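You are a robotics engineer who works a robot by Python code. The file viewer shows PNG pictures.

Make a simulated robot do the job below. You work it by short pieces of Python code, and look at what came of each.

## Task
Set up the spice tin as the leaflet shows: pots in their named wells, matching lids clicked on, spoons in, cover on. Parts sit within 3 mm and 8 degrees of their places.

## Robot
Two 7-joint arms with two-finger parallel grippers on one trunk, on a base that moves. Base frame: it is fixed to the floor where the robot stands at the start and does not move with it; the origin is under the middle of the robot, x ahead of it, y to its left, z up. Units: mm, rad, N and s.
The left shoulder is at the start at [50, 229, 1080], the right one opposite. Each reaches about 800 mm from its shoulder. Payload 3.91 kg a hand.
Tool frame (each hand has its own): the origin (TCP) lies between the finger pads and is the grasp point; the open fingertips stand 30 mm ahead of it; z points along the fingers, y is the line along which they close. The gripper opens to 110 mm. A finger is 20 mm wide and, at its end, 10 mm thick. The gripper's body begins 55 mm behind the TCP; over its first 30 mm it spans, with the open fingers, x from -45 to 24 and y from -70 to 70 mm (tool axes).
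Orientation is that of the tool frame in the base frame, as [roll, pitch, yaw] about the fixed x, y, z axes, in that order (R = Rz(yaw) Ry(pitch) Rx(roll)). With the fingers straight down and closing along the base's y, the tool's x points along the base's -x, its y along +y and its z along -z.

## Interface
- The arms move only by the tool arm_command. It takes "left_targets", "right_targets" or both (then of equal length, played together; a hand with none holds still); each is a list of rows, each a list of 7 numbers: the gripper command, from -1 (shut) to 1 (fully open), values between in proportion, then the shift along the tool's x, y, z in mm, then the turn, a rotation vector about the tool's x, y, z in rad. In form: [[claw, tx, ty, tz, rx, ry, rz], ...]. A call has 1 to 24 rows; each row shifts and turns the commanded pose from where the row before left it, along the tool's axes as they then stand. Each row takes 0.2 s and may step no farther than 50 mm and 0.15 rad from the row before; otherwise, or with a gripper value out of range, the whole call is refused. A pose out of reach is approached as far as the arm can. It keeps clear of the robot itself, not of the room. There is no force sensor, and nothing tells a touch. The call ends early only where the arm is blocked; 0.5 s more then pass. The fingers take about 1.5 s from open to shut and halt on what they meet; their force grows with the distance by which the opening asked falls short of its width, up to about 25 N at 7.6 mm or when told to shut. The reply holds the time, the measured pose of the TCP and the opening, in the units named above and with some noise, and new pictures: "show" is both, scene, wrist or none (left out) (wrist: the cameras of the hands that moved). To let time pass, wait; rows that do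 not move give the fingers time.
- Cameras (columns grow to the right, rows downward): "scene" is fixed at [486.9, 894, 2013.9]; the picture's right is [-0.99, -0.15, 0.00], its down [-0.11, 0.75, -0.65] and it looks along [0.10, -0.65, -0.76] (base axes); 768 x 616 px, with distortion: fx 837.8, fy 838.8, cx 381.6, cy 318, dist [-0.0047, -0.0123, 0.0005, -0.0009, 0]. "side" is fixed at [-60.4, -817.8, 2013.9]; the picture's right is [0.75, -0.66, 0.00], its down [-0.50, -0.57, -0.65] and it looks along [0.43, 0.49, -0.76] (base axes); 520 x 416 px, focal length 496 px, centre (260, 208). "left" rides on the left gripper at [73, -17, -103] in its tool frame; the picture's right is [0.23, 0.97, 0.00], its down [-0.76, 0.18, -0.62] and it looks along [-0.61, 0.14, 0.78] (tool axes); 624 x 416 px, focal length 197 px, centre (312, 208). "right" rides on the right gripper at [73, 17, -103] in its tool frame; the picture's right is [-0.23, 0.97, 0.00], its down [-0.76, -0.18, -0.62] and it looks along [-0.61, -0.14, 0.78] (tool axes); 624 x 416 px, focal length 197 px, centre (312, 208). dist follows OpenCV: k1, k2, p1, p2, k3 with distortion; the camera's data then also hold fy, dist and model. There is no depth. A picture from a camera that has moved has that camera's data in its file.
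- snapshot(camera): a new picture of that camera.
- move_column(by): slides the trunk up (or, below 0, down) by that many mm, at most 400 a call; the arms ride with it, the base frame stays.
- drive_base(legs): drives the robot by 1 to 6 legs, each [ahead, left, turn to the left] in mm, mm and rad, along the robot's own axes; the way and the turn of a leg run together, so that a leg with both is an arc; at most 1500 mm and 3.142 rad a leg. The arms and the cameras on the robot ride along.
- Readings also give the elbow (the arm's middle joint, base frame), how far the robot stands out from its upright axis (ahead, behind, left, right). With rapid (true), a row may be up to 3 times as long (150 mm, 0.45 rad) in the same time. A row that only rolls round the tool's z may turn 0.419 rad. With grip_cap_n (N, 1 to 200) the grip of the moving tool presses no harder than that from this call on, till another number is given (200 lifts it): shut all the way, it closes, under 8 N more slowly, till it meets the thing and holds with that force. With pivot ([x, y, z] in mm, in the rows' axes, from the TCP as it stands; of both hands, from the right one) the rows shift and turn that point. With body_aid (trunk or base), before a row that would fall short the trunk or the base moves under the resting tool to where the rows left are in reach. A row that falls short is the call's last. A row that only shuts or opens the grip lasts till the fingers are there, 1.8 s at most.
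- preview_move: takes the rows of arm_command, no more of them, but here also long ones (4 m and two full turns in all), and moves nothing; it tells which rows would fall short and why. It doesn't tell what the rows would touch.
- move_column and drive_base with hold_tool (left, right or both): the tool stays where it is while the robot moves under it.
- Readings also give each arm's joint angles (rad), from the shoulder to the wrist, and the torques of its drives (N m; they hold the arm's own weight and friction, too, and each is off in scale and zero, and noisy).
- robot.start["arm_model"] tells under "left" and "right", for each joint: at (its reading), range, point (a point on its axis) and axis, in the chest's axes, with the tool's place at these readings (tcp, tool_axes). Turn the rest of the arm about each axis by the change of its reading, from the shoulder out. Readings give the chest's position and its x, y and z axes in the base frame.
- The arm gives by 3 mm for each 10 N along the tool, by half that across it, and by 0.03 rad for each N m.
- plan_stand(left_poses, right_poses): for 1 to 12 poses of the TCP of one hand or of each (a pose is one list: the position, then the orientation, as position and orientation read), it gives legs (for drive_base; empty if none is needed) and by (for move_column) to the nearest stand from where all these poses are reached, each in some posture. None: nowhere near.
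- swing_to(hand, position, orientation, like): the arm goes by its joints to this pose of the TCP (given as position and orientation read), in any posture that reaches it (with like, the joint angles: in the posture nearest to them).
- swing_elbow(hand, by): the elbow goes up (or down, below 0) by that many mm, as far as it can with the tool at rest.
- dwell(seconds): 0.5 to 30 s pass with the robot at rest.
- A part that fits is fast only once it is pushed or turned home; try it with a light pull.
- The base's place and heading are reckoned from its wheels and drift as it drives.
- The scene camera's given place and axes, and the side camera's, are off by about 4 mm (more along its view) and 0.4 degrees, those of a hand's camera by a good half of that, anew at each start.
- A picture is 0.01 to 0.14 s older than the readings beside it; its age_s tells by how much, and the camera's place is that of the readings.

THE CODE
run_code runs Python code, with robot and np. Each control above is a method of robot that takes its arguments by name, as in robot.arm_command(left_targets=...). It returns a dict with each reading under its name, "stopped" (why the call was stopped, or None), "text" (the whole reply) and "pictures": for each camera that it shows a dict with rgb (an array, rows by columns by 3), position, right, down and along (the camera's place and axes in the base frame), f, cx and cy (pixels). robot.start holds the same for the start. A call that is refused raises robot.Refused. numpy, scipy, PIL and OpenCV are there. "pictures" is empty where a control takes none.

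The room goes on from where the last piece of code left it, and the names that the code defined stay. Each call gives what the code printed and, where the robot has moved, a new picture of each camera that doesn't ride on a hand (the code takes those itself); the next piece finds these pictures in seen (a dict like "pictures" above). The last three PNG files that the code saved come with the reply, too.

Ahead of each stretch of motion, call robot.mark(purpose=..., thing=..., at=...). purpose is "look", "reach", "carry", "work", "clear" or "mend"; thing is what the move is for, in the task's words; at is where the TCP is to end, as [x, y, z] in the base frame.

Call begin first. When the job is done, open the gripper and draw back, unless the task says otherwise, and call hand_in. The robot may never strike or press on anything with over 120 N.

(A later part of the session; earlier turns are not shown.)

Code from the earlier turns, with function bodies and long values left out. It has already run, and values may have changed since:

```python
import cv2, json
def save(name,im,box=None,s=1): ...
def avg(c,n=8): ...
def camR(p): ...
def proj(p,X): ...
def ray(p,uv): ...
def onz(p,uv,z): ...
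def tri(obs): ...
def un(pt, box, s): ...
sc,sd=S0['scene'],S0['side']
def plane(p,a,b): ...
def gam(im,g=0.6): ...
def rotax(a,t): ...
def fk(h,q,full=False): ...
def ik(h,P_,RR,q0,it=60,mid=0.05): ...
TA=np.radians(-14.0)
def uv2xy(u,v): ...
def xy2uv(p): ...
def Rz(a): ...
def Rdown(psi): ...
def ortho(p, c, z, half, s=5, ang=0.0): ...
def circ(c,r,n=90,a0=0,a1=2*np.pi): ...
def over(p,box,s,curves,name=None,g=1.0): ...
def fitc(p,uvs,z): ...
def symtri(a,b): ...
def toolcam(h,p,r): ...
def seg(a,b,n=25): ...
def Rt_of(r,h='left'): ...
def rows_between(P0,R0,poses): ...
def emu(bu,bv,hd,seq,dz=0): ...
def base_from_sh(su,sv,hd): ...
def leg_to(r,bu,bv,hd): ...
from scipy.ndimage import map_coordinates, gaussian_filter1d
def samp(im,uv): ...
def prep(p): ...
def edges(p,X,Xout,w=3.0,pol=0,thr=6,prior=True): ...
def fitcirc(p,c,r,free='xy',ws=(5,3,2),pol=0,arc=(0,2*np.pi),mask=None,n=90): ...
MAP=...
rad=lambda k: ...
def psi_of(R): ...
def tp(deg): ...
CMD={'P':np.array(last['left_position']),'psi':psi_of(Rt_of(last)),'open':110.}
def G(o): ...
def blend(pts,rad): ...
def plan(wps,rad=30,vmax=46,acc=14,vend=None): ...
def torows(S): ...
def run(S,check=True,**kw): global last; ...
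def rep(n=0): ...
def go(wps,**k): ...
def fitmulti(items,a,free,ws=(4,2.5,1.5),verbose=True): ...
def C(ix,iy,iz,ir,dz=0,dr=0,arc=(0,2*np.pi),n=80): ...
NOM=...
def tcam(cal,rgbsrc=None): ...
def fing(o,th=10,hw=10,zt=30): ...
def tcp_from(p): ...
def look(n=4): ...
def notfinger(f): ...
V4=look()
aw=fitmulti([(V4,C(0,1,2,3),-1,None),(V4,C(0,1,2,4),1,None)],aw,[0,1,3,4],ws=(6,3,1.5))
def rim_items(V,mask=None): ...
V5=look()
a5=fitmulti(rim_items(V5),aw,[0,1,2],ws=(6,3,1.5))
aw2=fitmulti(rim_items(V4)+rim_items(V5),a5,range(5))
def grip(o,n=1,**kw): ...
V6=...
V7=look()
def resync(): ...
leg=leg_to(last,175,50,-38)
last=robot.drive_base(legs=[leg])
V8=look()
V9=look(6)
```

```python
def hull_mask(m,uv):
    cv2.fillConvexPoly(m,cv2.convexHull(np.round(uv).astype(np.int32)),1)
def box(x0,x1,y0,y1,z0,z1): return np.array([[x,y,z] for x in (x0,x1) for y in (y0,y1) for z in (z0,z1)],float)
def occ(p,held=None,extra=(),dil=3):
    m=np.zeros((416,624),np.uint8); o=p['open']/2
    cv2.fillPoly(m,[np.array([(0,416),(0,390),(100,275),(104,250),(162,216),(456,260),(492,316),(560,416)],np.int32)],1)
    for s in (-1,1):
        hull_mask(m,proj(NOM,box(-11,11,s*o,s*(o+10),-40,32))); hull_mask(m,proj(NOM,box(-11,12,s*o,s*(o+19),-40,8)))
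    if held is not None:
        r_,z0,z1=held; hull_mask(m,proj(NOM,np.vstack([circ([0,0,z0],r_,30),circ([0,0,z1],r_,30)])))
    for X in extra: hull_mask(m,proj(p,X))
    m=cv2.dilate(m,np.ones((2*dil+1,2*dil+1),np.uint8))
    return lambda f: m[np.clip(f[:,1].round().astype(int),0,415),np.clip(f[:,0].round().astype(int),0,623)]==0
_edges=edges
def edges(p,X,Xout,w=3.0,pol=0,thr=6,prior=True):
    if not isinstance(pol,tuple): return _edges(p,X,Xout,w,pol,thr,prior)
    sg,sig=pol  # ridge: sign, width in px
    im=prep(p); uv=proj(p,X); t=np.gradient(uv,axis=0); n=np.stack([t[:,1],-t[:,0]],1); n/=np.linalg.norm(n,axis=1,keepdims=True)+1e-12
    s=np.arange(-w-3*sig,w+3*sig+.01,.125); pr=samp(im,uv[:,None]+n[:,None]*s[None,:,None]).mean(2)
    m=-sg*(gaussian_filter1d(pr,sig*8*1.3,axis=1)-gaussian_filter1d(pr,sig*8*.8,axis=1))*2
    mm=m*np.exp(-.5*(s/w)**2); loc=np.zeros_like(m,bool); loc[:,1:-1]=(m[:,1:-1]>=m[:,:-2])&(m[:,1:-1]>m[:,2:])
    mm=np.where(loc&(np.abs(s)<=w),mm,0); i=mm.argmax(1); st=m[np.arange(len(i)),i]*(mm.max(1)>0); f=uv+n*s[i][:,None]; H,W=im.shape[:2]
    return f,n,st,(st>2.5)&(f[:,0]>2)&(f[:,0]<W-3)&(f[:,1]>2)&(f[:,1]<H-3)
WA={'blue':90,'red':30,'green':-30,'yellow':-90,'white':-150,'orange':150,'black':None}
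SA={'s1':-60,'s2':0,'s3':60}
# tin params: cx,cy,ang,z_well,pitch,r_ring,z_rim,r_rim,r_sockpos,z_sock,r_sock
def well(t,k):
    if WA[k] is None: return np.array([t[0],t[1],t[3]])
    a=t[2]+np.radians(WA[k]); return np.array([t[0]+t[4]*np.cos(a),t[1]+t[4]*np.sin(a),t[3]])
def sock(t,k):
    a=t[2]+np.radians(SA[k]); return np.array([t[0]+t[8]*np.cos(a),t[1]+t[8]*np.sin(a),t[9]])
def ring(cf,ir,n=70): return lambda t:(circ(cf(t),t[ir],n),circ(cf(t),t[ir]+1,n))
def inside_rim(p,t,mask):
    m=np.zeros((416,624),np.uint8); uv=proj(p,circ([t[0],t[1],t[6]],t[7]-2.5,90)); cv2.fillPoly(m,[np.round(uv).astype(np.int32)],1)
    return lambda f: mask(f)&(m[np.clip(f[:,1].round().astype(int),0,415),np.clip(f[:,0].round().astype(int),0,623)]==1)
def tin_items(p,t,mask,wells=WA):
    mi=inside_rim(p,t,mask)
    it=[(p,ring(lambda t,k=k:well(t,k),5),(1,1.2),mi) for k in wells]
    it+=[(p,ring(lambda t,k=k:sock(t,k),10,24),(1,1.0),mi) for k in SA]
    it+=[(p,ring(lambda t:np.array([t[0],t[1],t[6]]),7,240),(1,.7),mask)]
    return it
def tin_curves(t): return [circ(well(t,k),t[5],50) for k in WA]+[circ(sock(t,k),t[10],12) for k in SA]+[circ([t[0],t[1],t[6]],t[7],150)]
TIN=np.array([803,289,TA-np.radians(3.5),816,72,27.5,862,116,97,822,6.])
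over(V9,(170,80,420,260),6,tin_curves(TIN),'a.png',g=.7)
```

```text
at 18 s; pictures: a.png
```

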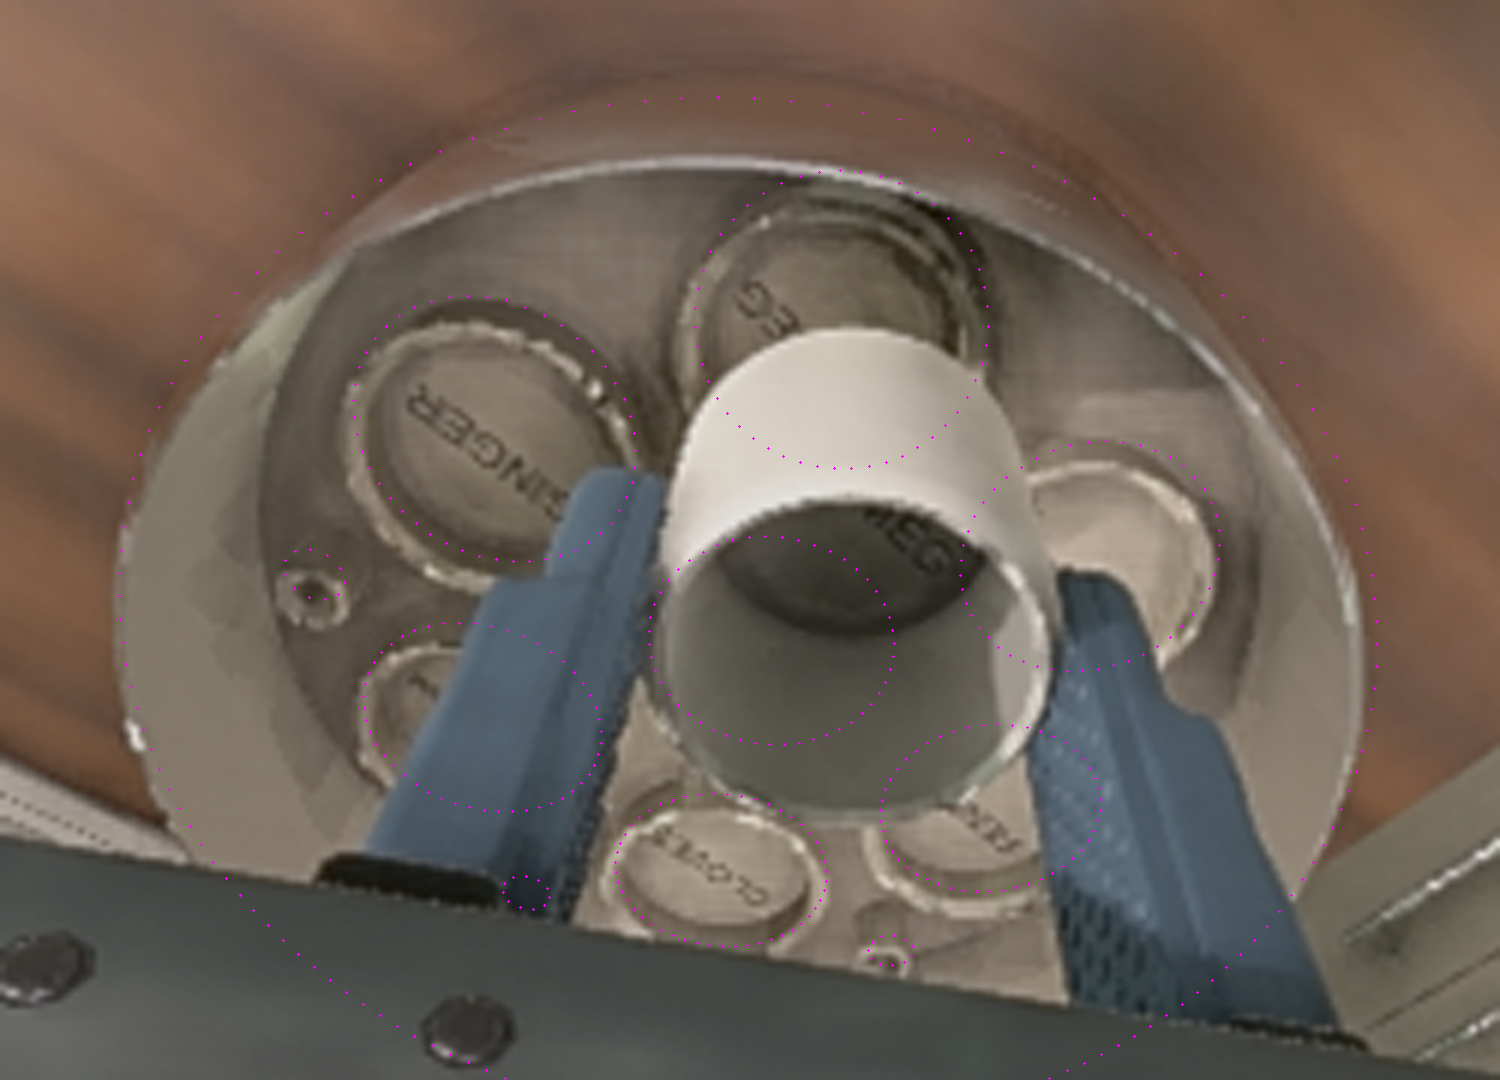

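```python
def shifted(fn,i):
    def f(a):
        t=a[:11].copy(); t[0]+=a[i]; t[1]+=a[i+1]; t[2]+=a[i+2]; return fn(t)
    return f
def scene_items(t,i):
    m=np.zeros((616,768),np.uint8); uv=proj(sc,circ([t[0],t[1],t[6]],t[7]-3,90)); cv2.fillPoly(m,[np.round(uv).astype(np.int32)],1)
    mi=lambda f:m[f[:,1].round().astype(int),f[:,0].round().astype(int)]==1
    it=[(sc,shifted(ring(lambda t,k=k:well(t,k),5),i),(1,.9),mi) for k in WA]
    it+=[(sc,shifted(ring(lambda t,k=k:sock(t,k),10,24),i),(1,.8),mi) for k in SA]
    it+=[(sc,shifted(ring(lambda t:np.array([t[0],t[1],t[6]]),7,240),i),0,None)]
    return it
ts=TIN.copy(); ts[0]+=2.8; ts[1]-=5.2
aS=fitmulti(scene_items(ts,11),np.r_[ts,0,0,0],[0,1,2,4,5,6,7,8,9,10],ws=(2.5,1.5,1))
over(sc,(150,410,325,585),7,tin_curves(aS),'b.png')
t0=aS[:11].copy(); t0[0]=810; t0[1]=289
mk=occ(V9,(24.5,8,60))
def tied(fn,z0):
    def f(a):
        t=a[:11].copy(); t[[3,6,9]]+=a[11]; return fn(t)
    return f
it=[(p,tied(fn,0),pol,m) for p,fn,pol,m in tin_items(V9,t0,mk)]
aH=fitmulti(it,np.r_[t0,0],[0,1,2,11],ws=(5,3,1.5))
t1=aH[:11].copy(); t1[[3,6,9]]+=aH[11]
t2=fitmulti(tin_items(V9,t1,mk),t1,[0,1,2,3,5,6,7,8,9,10],ws=(2,1.5))
over(V9,(170,80,420,260),6,tin_curves(t2),'a.png',g=.7)
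print(well(t1,'white'),well(t2,'white'))
```

```text
[805.48 284.38  -0.3  816.    71.88  27.8  863.82 115.98  97.72 820.35   6.05   0.     0.     0.  ] med 0.2 n 763
[810.71 290.44  -0.31 816.    71.88  27.8  863.82 115.98  97.72 820.35   6.05  -1.16] med 0.35 n 271
[809.65 290.1   -0.31 815.55  71.88  27.73 864.06 115.12  97.03 821.3    5.89] med 0.22 n 271
[740.49727762 275.02789255 814.83567724] [739.44534411 274.67381507 815.5520126 ]
at 18 s; pictures: b.png, a.png
```

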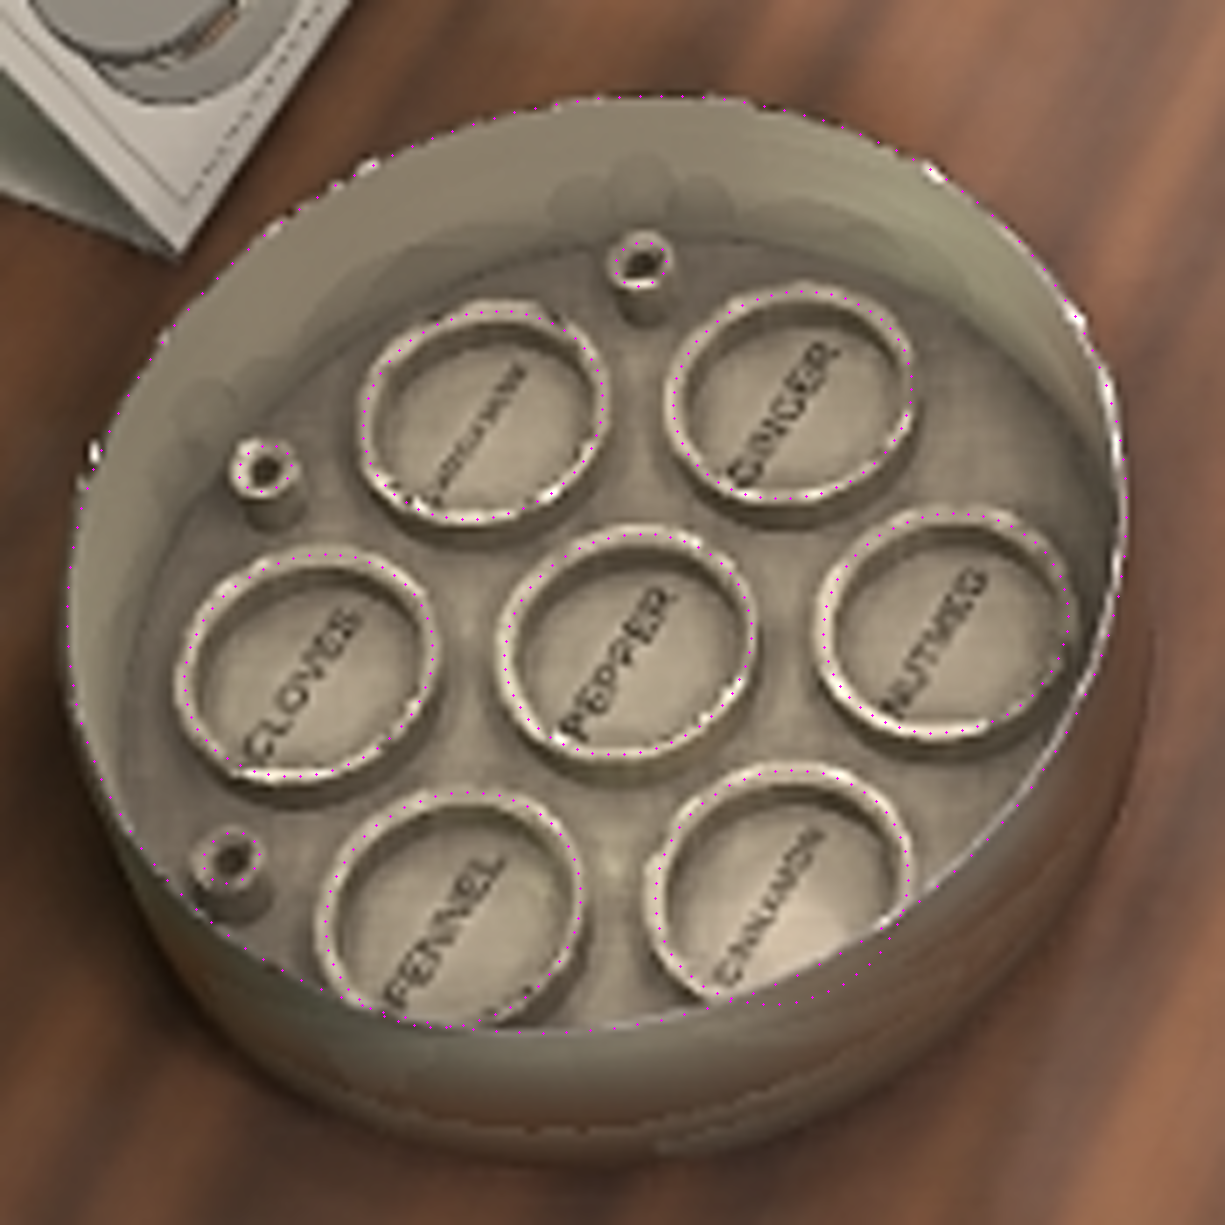

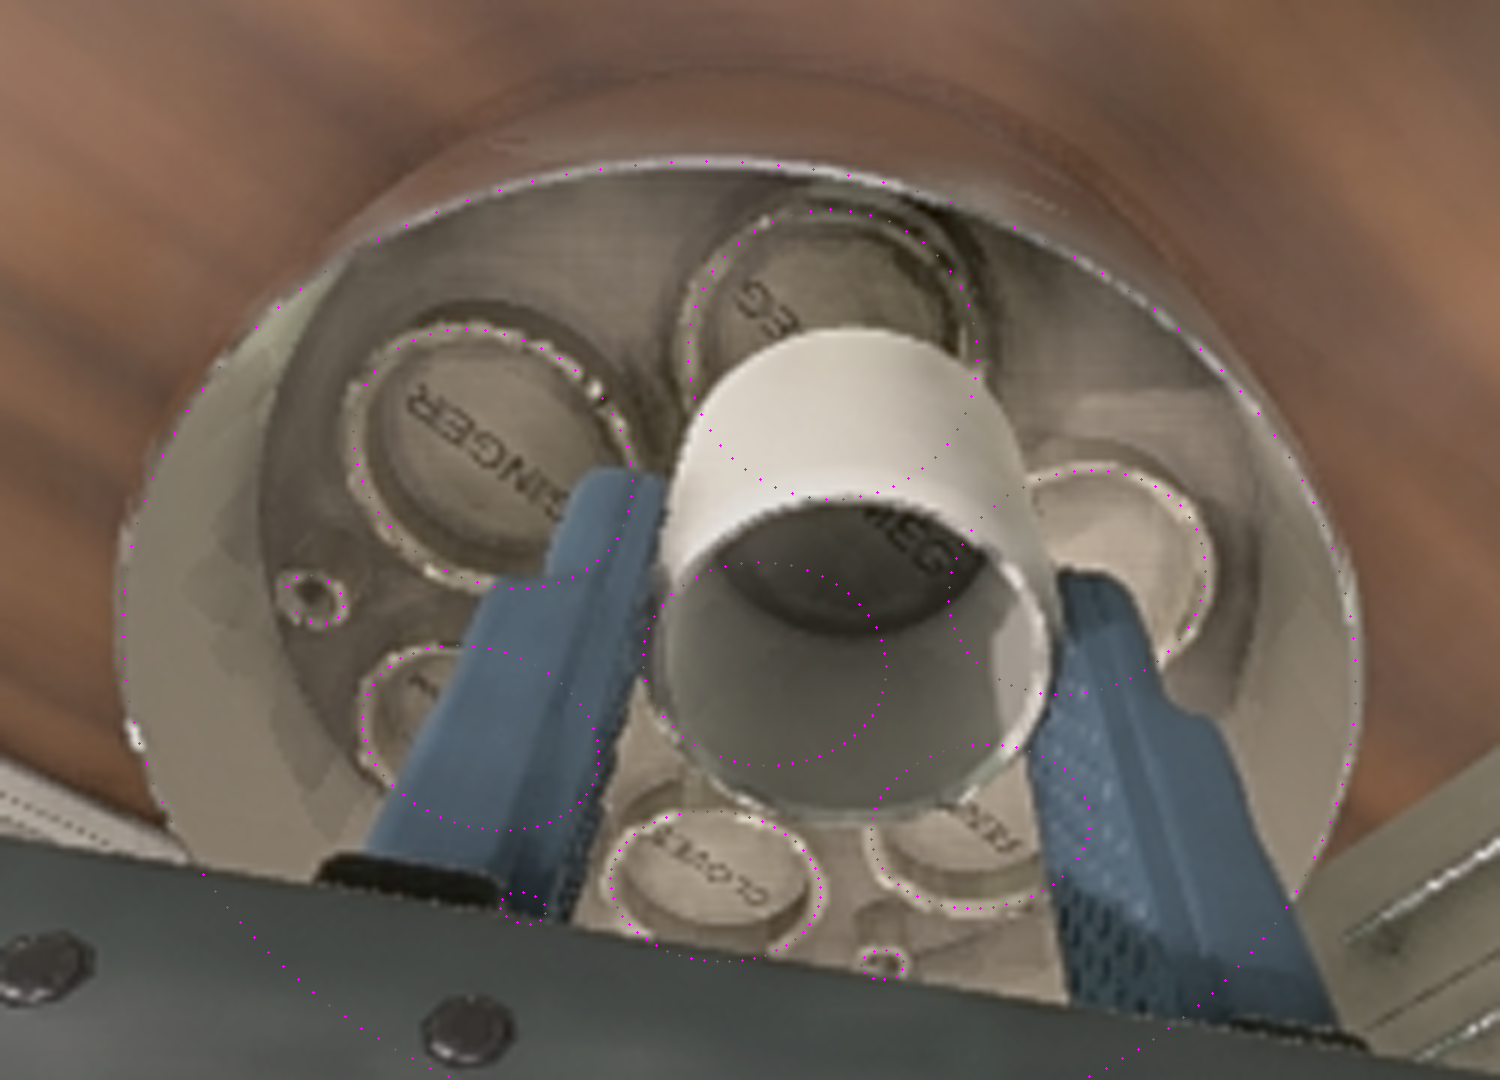

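```python
def tview(p):
    q=dict(NOM); q['rgb']=p['rgb']; q['spl']=prep(p); return q
def cyl_items(q,up,mask=None,inner=True,campos=None):
    """a=[x,y,ztop,r,rin,h]; up=+1 world, -1 tool frame"""
    cp=q['position']
    def near(a): return np.arctan2(cp[1]-a[1],cp[0]-a[0]),np.arccos(min(1,a[3]/np.hypot(cp[0]-a[0],cp[1]-a[1])))
    def bot(a):
        d,w=near(a); c=[a[0],a[1],a[2]-up*a[5]]; return circ(c,a[3],40,d-w,d+w),circ(c,a[3]+1,40,d-w,d+w)
    def far(a):
        d,w=near(a); c=a[:3]; return circ(c,a[3],50,d+w+.3,d+2*np.pi-w-.3),circ(c,a[3]+1,50,d+w+.3,d+2*np.pi-w-.3)
    def side(s):
        def f(a):
            d,w=near(a); e=np.array([np.cos(d+s*w),np.sin(d+s*w),0]); X=seg(a[:3]+e*a[3]-[0,0,up*3],a[:3]+e*a[3]-[0,0,up*(a[5]-2)],20); return X,X+e
        return f
    it=[(q,bot,0,mask),(q,far,0,mask),(q,side(1),0,mask),(q,side(-1),0,mask)]
    if inner: it.append((q,C(0,1,2,4),1,mask))
    return it
def show_items(it,a,box,s,name,g=.7):
    return over(it[0][0],box,s,[fn(a)[0] for _,fn,_,_ in it],name,g)
for V in (V6,V7,V8,V9):
    it=cyl_items(tview(V),-1)
    ah=fitmulti(it,[0,0,10,24,20.7,48],[0,1,2,4,5],ws=(3,2,1.2))
show_items(it,ah,(260,120,370,230),10,'a.png')
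for V in (V4,V5):
    it=cyl_items(V,1); aa=fitmulti(it,[458,-551,854,24,20.7,48],[0,1,2,4,5],ws=(3,2,1.2))
aa=fitmulti(cyl_items(V4,1)+cyl_items(V5,1),aa,range(6),ws=(2,1.2))
```

```text
[ 1.7  -0.09  8.61 24.   20.45 42.53] med 0.23 n 208
[ 1.56 -0.02  8.81 24.   20.46 42.92] med 0.19 n 202
[ 1.67 -0.03  8.69 24.   20.4  42.9 ] med 0.18 n 198
[ 2.   -0.29  8.55 24.   20.66 42.06] med 0.24 n 197
[ 457.63 -549.46  856.92   24.     20.42   42.49] med 0.17 n 209
[ 457.43 -549.96  856.21   24.     20.42   42.49] med 0.2 n 209
[ 457.59 -549.94  856.1    23.94   20.46   42.94] med 0.2 n 417
at 18 s; pictures: a.png
```

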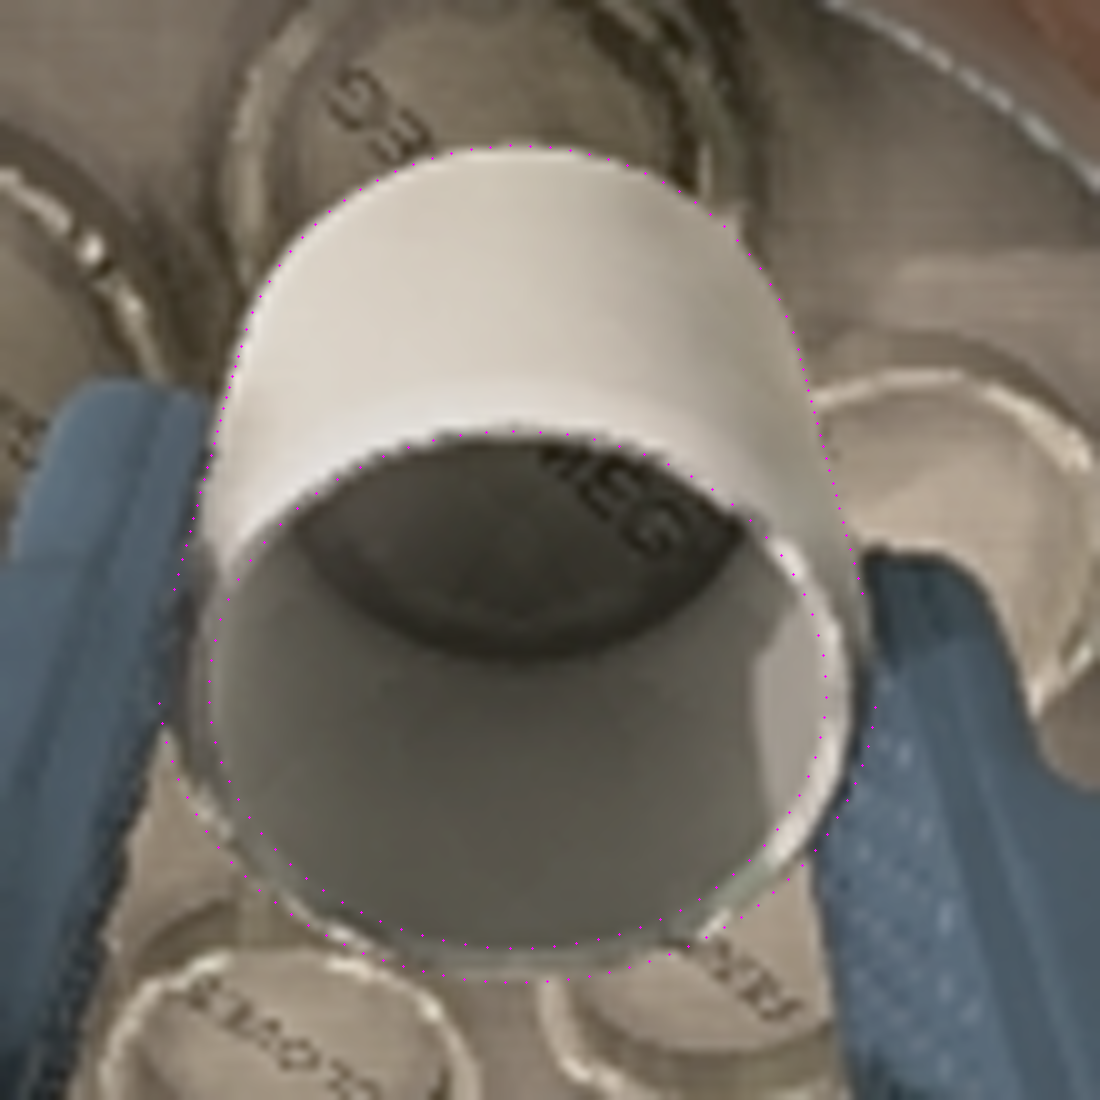

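```python
CAL=np.zeros(6)
def vcmd(p,cal=None):
    t=tcam(CAL if cal is None else cal); R=Rdown(p['psi']); q=dict(p); prep(p); q['spl']=p['spl']
    q['position']=p['cmd']+R@t['position']
    for k in ['right','down','along']: q[k]=R@t[k]
    return q
def fit_tin(p,t,mask,wells=WA,ws=(3,2,1.2),free=(0,1,2,11),verbose=True):
    it=[(q,tied(fn,0),pol,m) for q,fn,pol,m in tin_items(p,t,mask,wells)]
    a=fitmulti(it,np.r_[t,0],free,ws=ws,verbose=verbose); t=a[:11].copy(); t[[3,6,9]]+=a[11]; return t
TIN=t2.copy()
t=fit_tin(vcmd(V9),TIN,mk); w=well(t,'white'); print(w)
off=Rdown(CMD['psi'])@np.array([1.3,-.1,0]); tg=w-off
go([[tg[0],tg[1],915,tp(26.5),0],[tg[0],tg[1],880,tp(26.5),0]],rad=10)
V10=look(6); mk=occ(V10,(24.5,8,58))
t10=fit_tin(vcmd(V10),t,mk); print(well(t10,'white'),well(t10,'white')-off-CMD['P'])
over(vcmd(V10),(140,20,470,260),4,tin_curves(t10),'a.png',g=.7)
```

```text
[809.12 288.41  -0.31 815.55  71.88  27.73 864.06 115.12  97.03 821.3    5.89  -0.78] med 0.19 n 250
[738.94548253 272.83225267 814.76773053]
t=19.5 rows=4 cmd=[740.2 273.2 880. ] err=[-1.4  0.5  2.2] rot=[ 2.  2. -4.] open=48.0 elbow=[ 474.  409. 1079.] chest=[183.6, 4.9, 1079.5]
   q=[1.569, 2.29, -1.595, 1.918, -1.58, 1.548, -2.393] tau=[-3.37, -0.36, 5.97, 0.55, -0.14, -0.01, 0.19]
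cam-cmd [0.4 0.3 2.1] [ 1.8  4.2 -2.9]
[809.21 288.74  -0.3  814.77  71.88  27.73 863.28 115.12  97.03 820.52   5.89  -0.35] med 0.2 n 183
[739.09088149 272.93292101 814.41780149] [  0.14539895   0.10066833 -65.58219851]
at 19 s; pictures: scene, side, a.png
```

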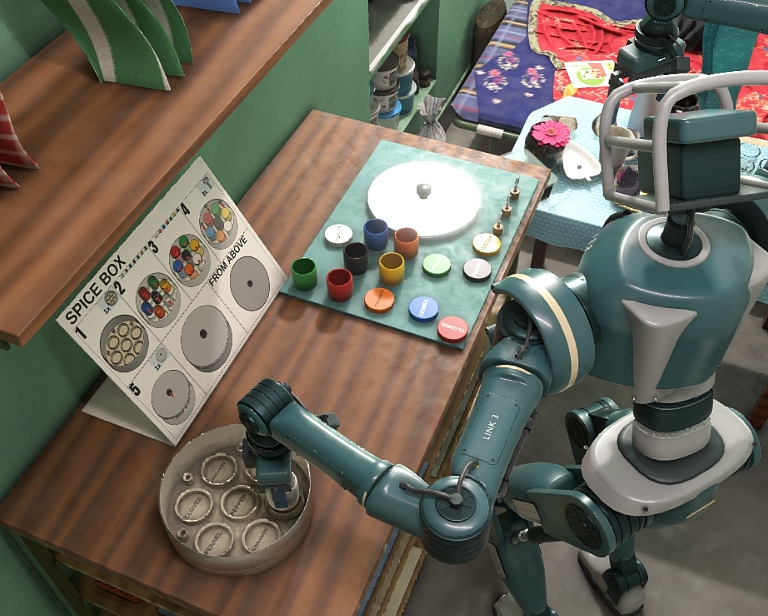

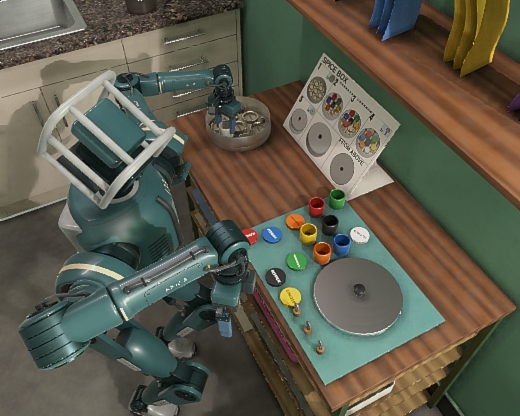

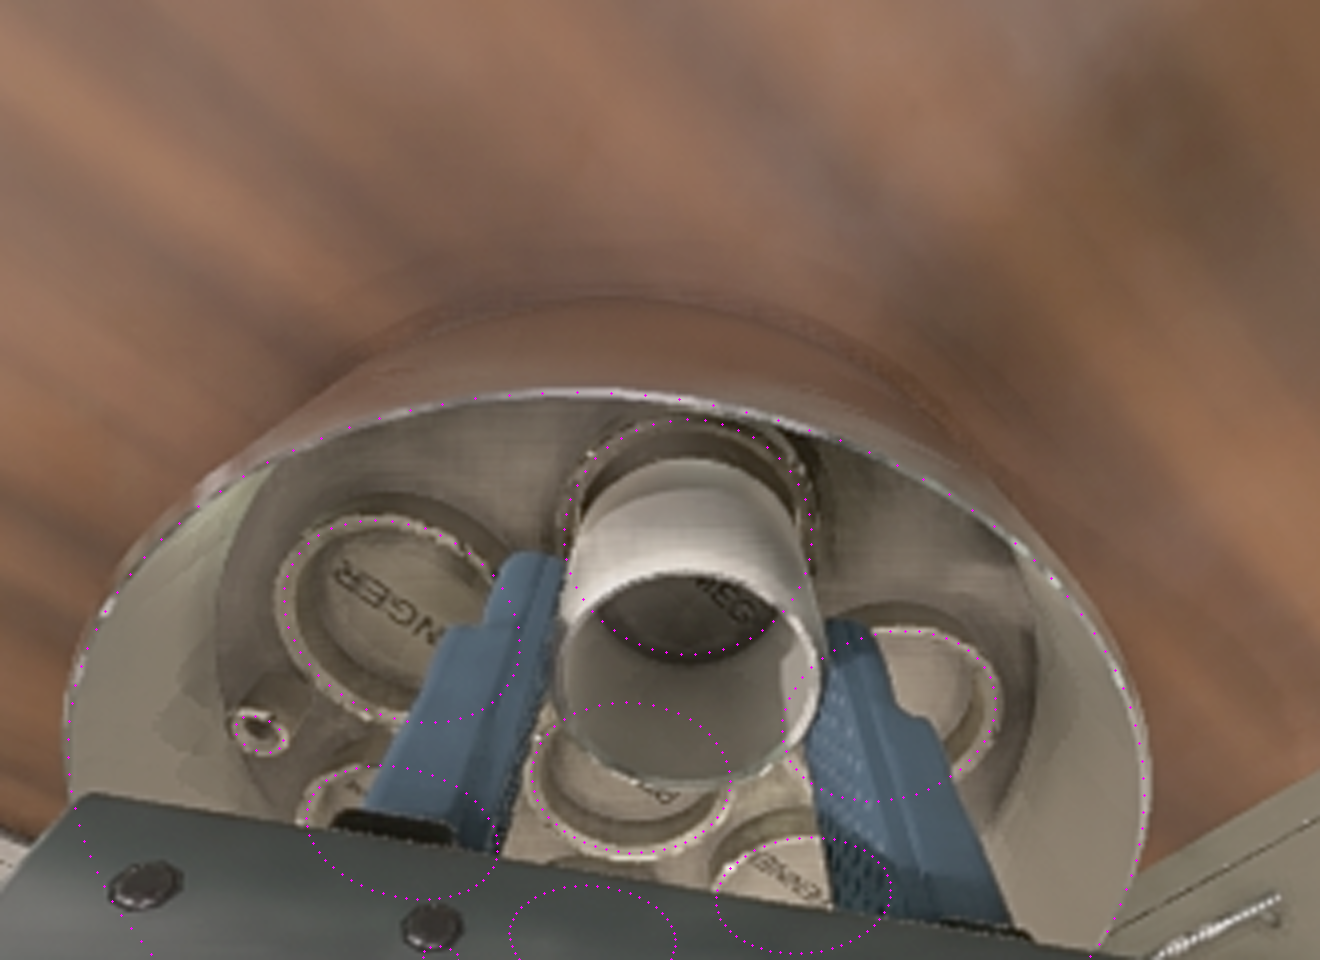

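```python
def force(r,ref):
    """rough vertical force on the tool from the torque change against a free reading"""
    q=r['left_joint angles']; p_,R_,pts,axs=fk('left',q,True); J=np.cross(axs,p_-pts)/1000
    dt=np.array(r['left_joint torques'])-np.array(ref['left_joint torques']); w=np.array([1/.5,1/.5,1/.2,1/.3,1/.08,1/.08,1/.05])
    A=np.c_[J,axs[:,:2]]*w[:,None]; A=np.vstack([A,np.diag([.05,.05,0,3,3])]); F=np.linalg.lstsq(A,np.r_[-dt*w,np.zeros(5)],rcond=None)[0]
    return F.round(2)
ref=last
go([[tg[0]+.1,tg[1]+.1,862.5,tp(26.5),0]],acc=8)
print(force(last,ref))
V11=look(6); mk=occ(V11,(24.5,8,58))
t11=fit_tin(vcmd(V11),t10,mk); print(well(t11,'white')-off-CMD['P'])
ah=fitmulti(cyl_items(tview(V11),-1)[1:],ah,[0,1,2,4],ws=(3,2,1.2))
over(vcmd(V11),(140,20,470,260),4,tin_curves(t11),'a.png',g=.7)
```

```text
t=20.5 rows=3 cmd=[740.3 273.3 862.5] err=[-0.9 -1.3  2.9] rot=[ 1.  6. -5.] open=48.0 elbow=[ 474.  410. 1080.] chest=[183.4, 4.9, 1079.5]
   q=[1.567, 2.283, -1.653, 1.911, -1.595, 1.496, -2.393] tau=[-2.89, 0.77, 6.22, -0.18, -0.6, -0.39, 0.13]
[ 1.03 -2.5   0.81 -0.08  0.37]
cam-cmd [0.8 0.4 1.6] [ 0.5  6.9 -5.2]
[809.57 289.63  -0.31 814.42  71.88  27.73 862.93 115.12  97.03 820.17   5.89   0.63] med 0.27 n 117
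[  0.29479858   1.3861183  -47.44761176]
[ 0.74  0.04 10.06 24.   20.77 42.06] med 0.24 n 154
at 20 s; pictures: scene, side, a.png
```

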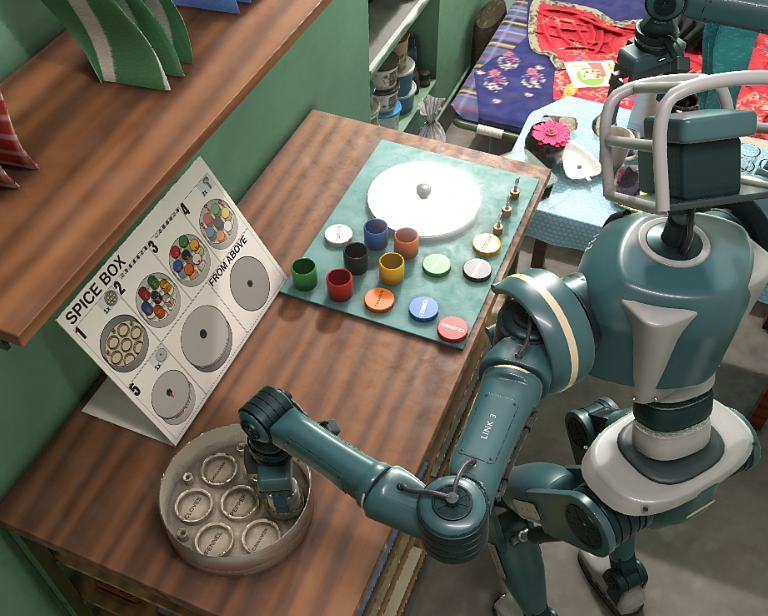

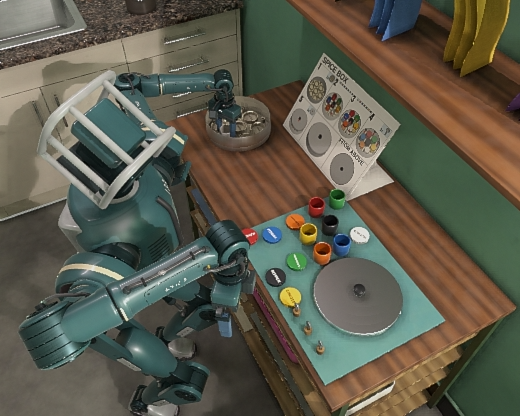

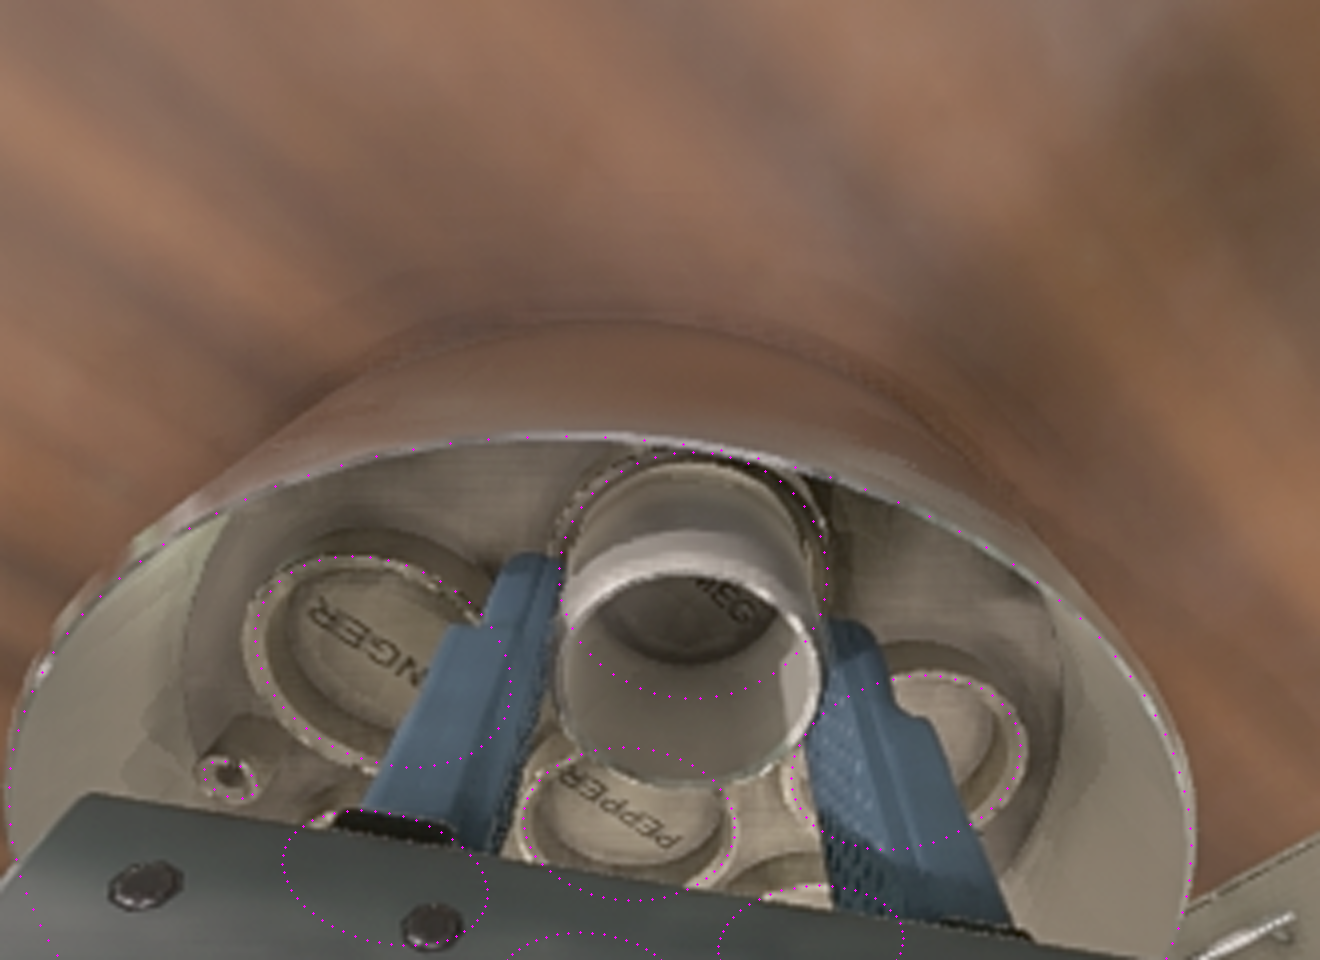

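```python
POT={}
for k in ['red','green','yellow','orange','blue','black']:
    c=np.array(MAP['pot_'+k]); V=vcmd(V8)
    POT[k]=fitmulti(cyl_items(V,1,occ(V8,(24.5,8,58))),[c[0]+2,c[1]-1,856,24,20.5,42.7],[0,1],ws=(5,3,1.5)); print('   ',k,(POT[k][:2]-c[:2]).round(1))
over(vcmd(V8),(330,80,590,240),5,[circ(a_[:3],20.5,40) for a_ in POT.values()],'b.png')
def at(v): return [float(round(x,1)) for x in v[:3]]
robot.mark(purpose='clear',thing='white NUTMEG pot',at=at([*CMD['P'][:2],915]))
grip(60)
c=POT['black']
robot.mark(purpose='reach',thing='black PEPPER pot',at=at([c[0],c[1],864]))
x,y=CMD['P'][:2]
go([[x,y,925,tp(26.5),60],[745,0,945,tp(36),66],[c[0],c[1],925,tp(45),68],[c[0],c[1],905,tp(45),68]],rad=[15,100,10])
V12=look(); 
it=cyl_items(vcmd(V12),1); c=fitmulti(it,c,[0,1,2],ws=(5,3,1.5))
show_items(it,c,(150,0,490,250),4,'a.png')
```

```text
[ 726.97 -185.34  856.     24.     20.5    42.7 ] med 0.34 n 209
    red [-2.3 -4. ]
[ 799.21 -203.81  856.     24.     20.5    42.7 ] med 0.39 n 202
    green [-2.7 -3.2]
[ 634.95 -240.7   856.     24.     20.5    42.7 ] med 0.38 n 207
    yellow [-2.4 -3.1]
[ 616.05 -314.48  856.     24.     20.5    42.7 ] med 0.25 n 155
    orange [-1.6 -1.4]
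[ 679.   -331.01  856.     24.     20.5    42.7 ] med 0.28 n 103
    blue [-3.1 -1.6]
[ 707.24 -259.59  856.     24.     20.5    42.7 ] med 0.33 n 201
    black [-3.3 -2.1]
t=21.0 rows=1 cmd=[740.3 273.3 862.5] err=[0.1 0.4 1.3] rot=[ 2. -2.  3.] open=60.0 elbow=[ 473.  407. 1078.] chest=[183.6, 4.9, 1079.5]
   q=[1.567, 2.286, -1.655, 1.915, -1.6, 1.489, -2.386] tau=[-2.56, 0.43, 5.94, 1.15, -0.16, -0.02, 0.23]
t=24.9 rows=17 cmd=[ 707.2 -259.6  905. ] err=[2.  2.1 1. ] rot=[ 3.  0. -2.] open=68.0 elbow=[ 698.   41. 1070.] chest=[184.0, 4.8, 1083.7]
   q=[1.501, 0.754, -1.426, 1.454, -1.632, 1.665, -1.002] tau=[14.66, 0.81, 5.99, 1.54, -0.07, 0.03, 0.22]
cam-cmd [ 3.   3.7 -0.5] [ 2.3  3.2 -1.6]
[ 709.32 -261.14  854.37   24.     20.5    42.7 ] med 0.4 n 210
at 25 s; pictures: scene, side, b.png, a.png
```

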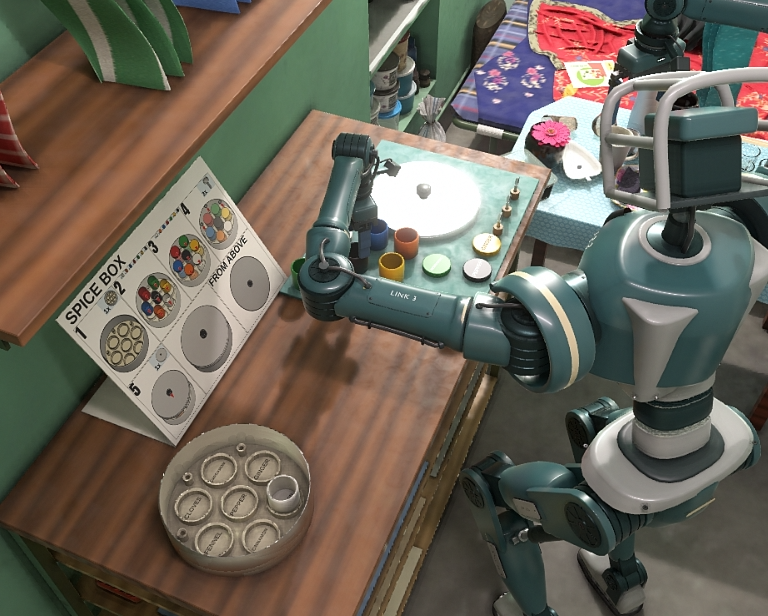

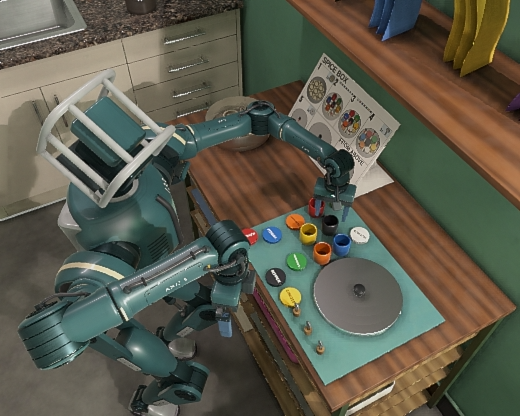

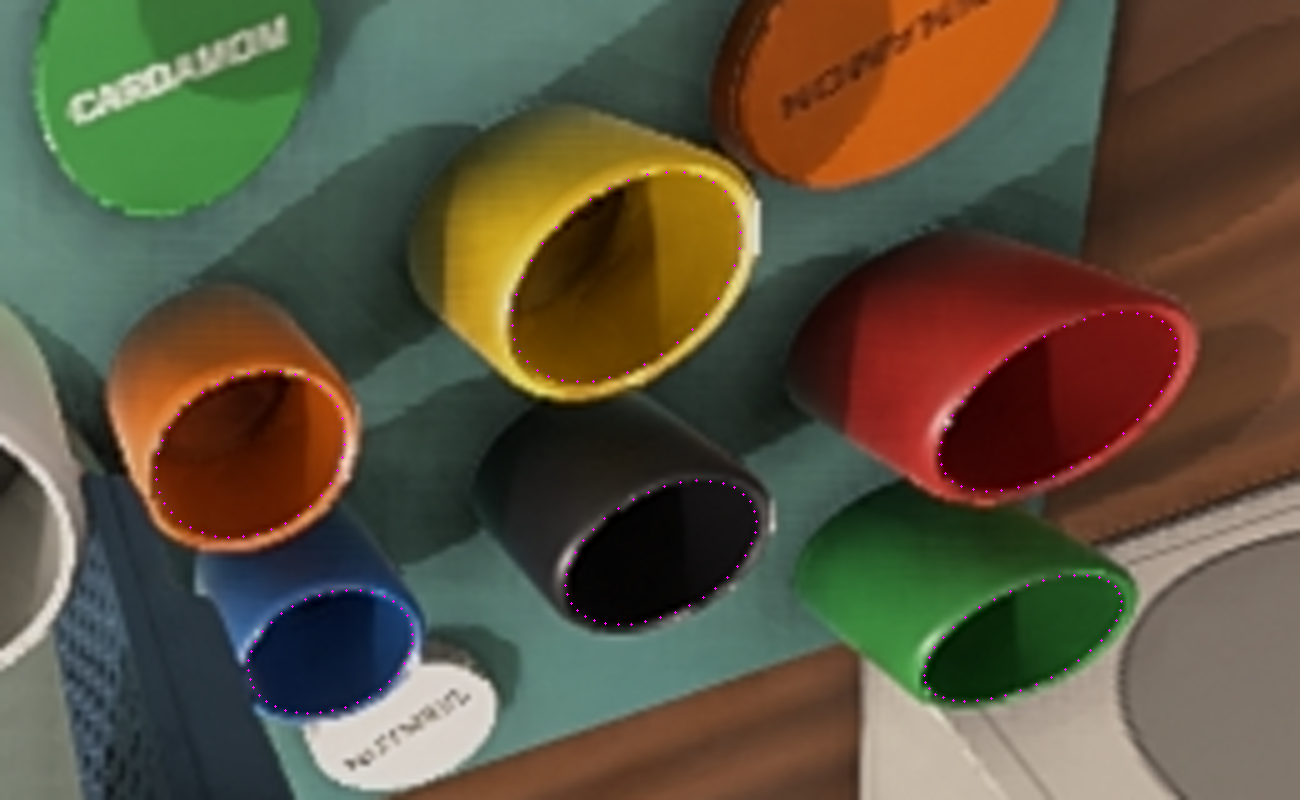

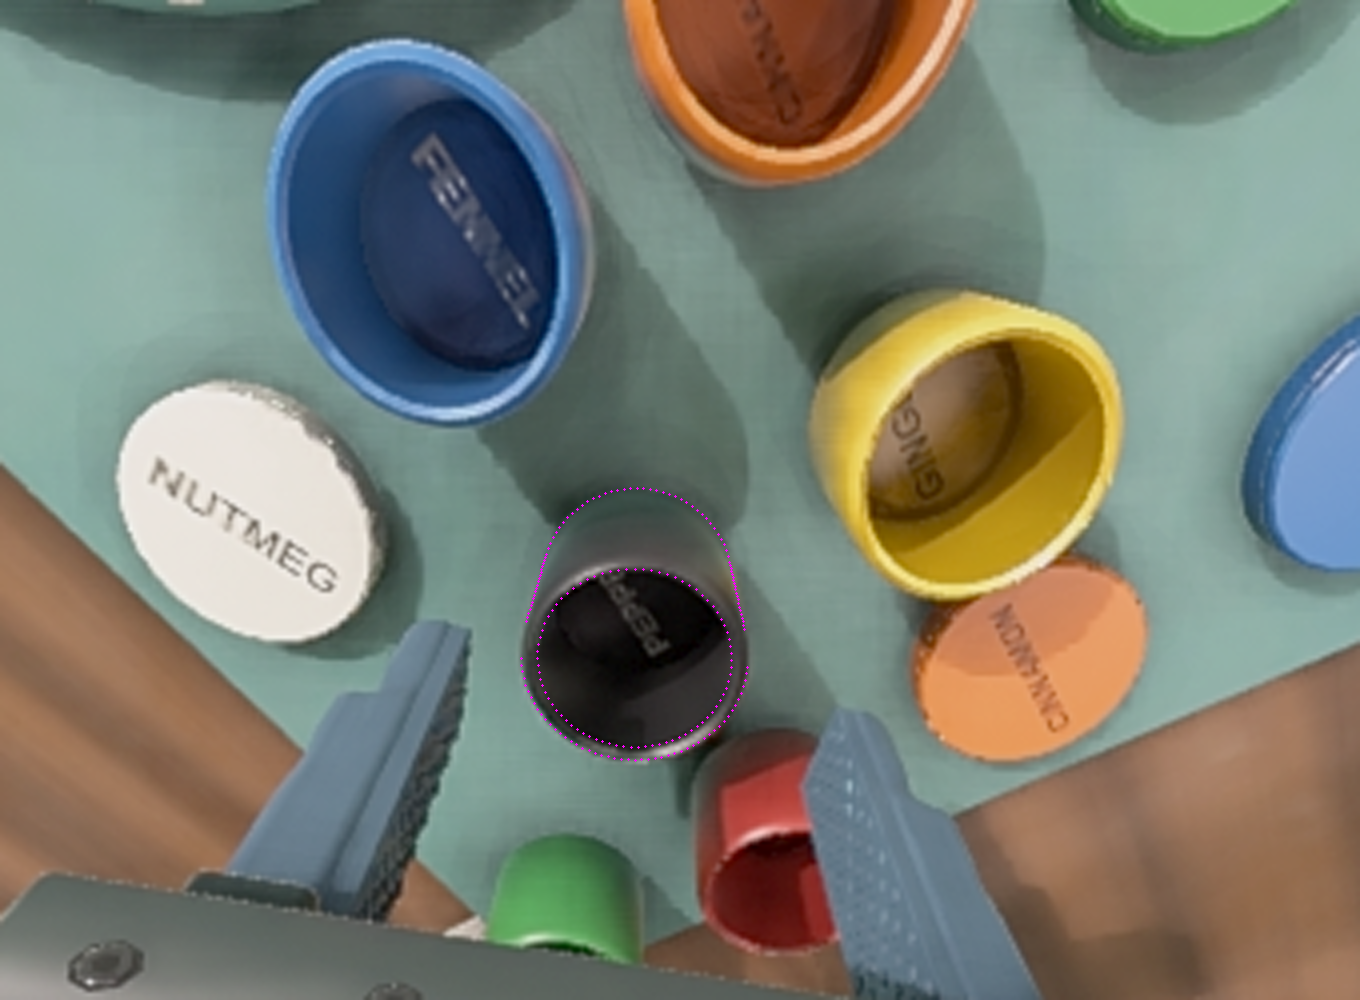

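```python
def held_pot(V,a0=(0,0,9,24,20.5,42.7)):
    it=cyl_items(tview(V),-1); a=fitmulti(it,a0,[0,1,2],ws=(4,2,1.2)); return a,it
def pick_pot(k,c,psi):
    robot.mark(purpose='reach',thing=NAME[k]+' pot',at=at([c[0],c[1],863.5]))
    go([[c[0],c[1],890,psi,66],[c[0],c[1],863.5,psi,64]],rad=6)
    V=look(2); a,it=held_pot(V)
    if abs(last['left_position'][2]-863.5)>3.5 or np.hypot(a[0],a[1])>4:
        save('a.png',V['rgb'],None,2); raise RuntimeError('pot not between the fingers')
    grip(0)
    if not 46<last['left_opening']<50: raise RuntimeError('bad grip')
def carry_to(tgt,psi,zh,zc=948,mid=None):
    x,y=CMD['P'][:2]; m=mid if mid is not None else [max(755,(x+tgt[0])/2),(y+tgt[1])/2]
    go([[x,y,zc-12,CMD['psi'],CMD['open']],[m[0],m[1],zc+6,(CMD['psi']+psi)/2,CMD['open']],[tgt[0],tgt[1],zc,psi,CMD['open']],[tgt[0],tgt[1],zh,psi,CMD['open']]],rad=[14,100,12])
NAME={'white':'white NUTMEG','black':'black PEPPER','red':'red CLOVES','green':'green CARDAMOM','yellow':'yellow GINGER','blue':'blue FENNEL','orange':'orange CINNAMON'}
placed=['white']; TIN=t10.copy()
def pots_occ(t,lids=()):
    L=[]
    for k in placed:
        w=well(t,k); L.append(np.vstack([circ([w[0],w[1],t[3]-3],24.5,24),circ([w[0],w[1],t[3]+41],24.5,24)]))
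        if k in lids: L.append(np.vstack([circ([w[0],w[1],t[3]+32],29,24),circ([w[0],w[1],t[3]+47],29,24)]))
    return L
def measure_well(k,show=True):
    global TIN
    V=look(6); a,it=held_pot(V); q=vcmd(V); t=TIN.copy()
    for ws in [(5,3),(2,1.2)]:
        t=fit_tin(q,t,occ(q,(24.5,8,58),pots_occ(t)),ws=ws)
    off=Rdown(CMD['psi'])@np.array([a[0]-.3,a[1],0]); tg=well(t,k)-off
    print('tin',t[:4].round(2),'target',tg.round(1),'delta',(tg-CMD['P']).round(1))
    over(q,(140,20,470,260),4,tin_curves(t),'a.png',g=.7); V['tin']=t
    return t,tg
pick_pot('black',c,tp(45))
w=well(TIN,'black'); robot.mark(purpose='carry',thing='black PEPPER pot',at=at([w[0],w[1],863]))
carry_to(w,tp(26.5),930)
t,tg=measure_well('black')
```

```text
t=25.9 rows=3 cmd=[ 709.3 -261.1  863.5] err=[2.1 0.4 0.3] rot=[ 4.  2. -2.] open=64.0 elbow=[ 694.   38. 1053.] chest=[184.1, 4.9, 1083.7]
   q=[1.431, 0.742, -1.45, 1.428, -1.676, 1.585, -1.018] tau=[14.07, 0.71, 5.79, 1.57, -0.15, -0.04, 0.24]
cam-cmd [ 3.1  1.6 -1.1] [ 3.3  2.3 -3.5]
[-0.46  2.01  8.22 24.   20.5  42.7 ] med 0.37 n 199
t=27.0 rows=1 cmd=[ 709.3 -261.1  863.5] err=[2.  0.3 0.3] rot=[ 4.  2. -2.] open=46.9 elbow=[ 694.   38. 1053.] chest=[184.1, 4.8, 1083.7]
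   q=[1.431, 0.742, -1.45, 1.428, -1.676, 1.585, -1.018] tau=[14.21, 0.58, 5.92, 1.5, -0.04, 0.01, 0.19]
t=30.9 rows=17 cmd=[809.2 288.7 930. ] err=[-0.8  1.2  1.6] rot=[ 5. -3.  1.] open=46.9 elbow=[ 527.  390. 1088.] chest=[184.1, 5.9, 1082.6]
   q=[1.56, 2.101, -1.445, 1.6, -1.567, 1.684, -2.515] tau=[-1.53, 0.47, 5.91, 0.39, -0.02, -0.04, 0.15]
cam-cmd [1.4 2.4 0.4] [ 4.2 -0.9  3.4]
[-0.41 -0.3   8.04 24.   20.5  42.7 ] med 0.4 n 192
[808.92 287.37  -0.31 814.42  71.88  27.73 862.93 115.12  97.03 820.17   5.89   0.19] med 0.47 n 390
[808.89 287.37  -0.31 814.61  71.88  27.73 863.12 115.12  97.03 820.36   5.89  -0.07] med 0.39 n 333
tin [808.89 287.37  -0.31 814.54] target [808.1 287.5 814.5] delta [  -1.1   -1.2 -115.5]
at 31 s; pictures: scene, side, a.png
```

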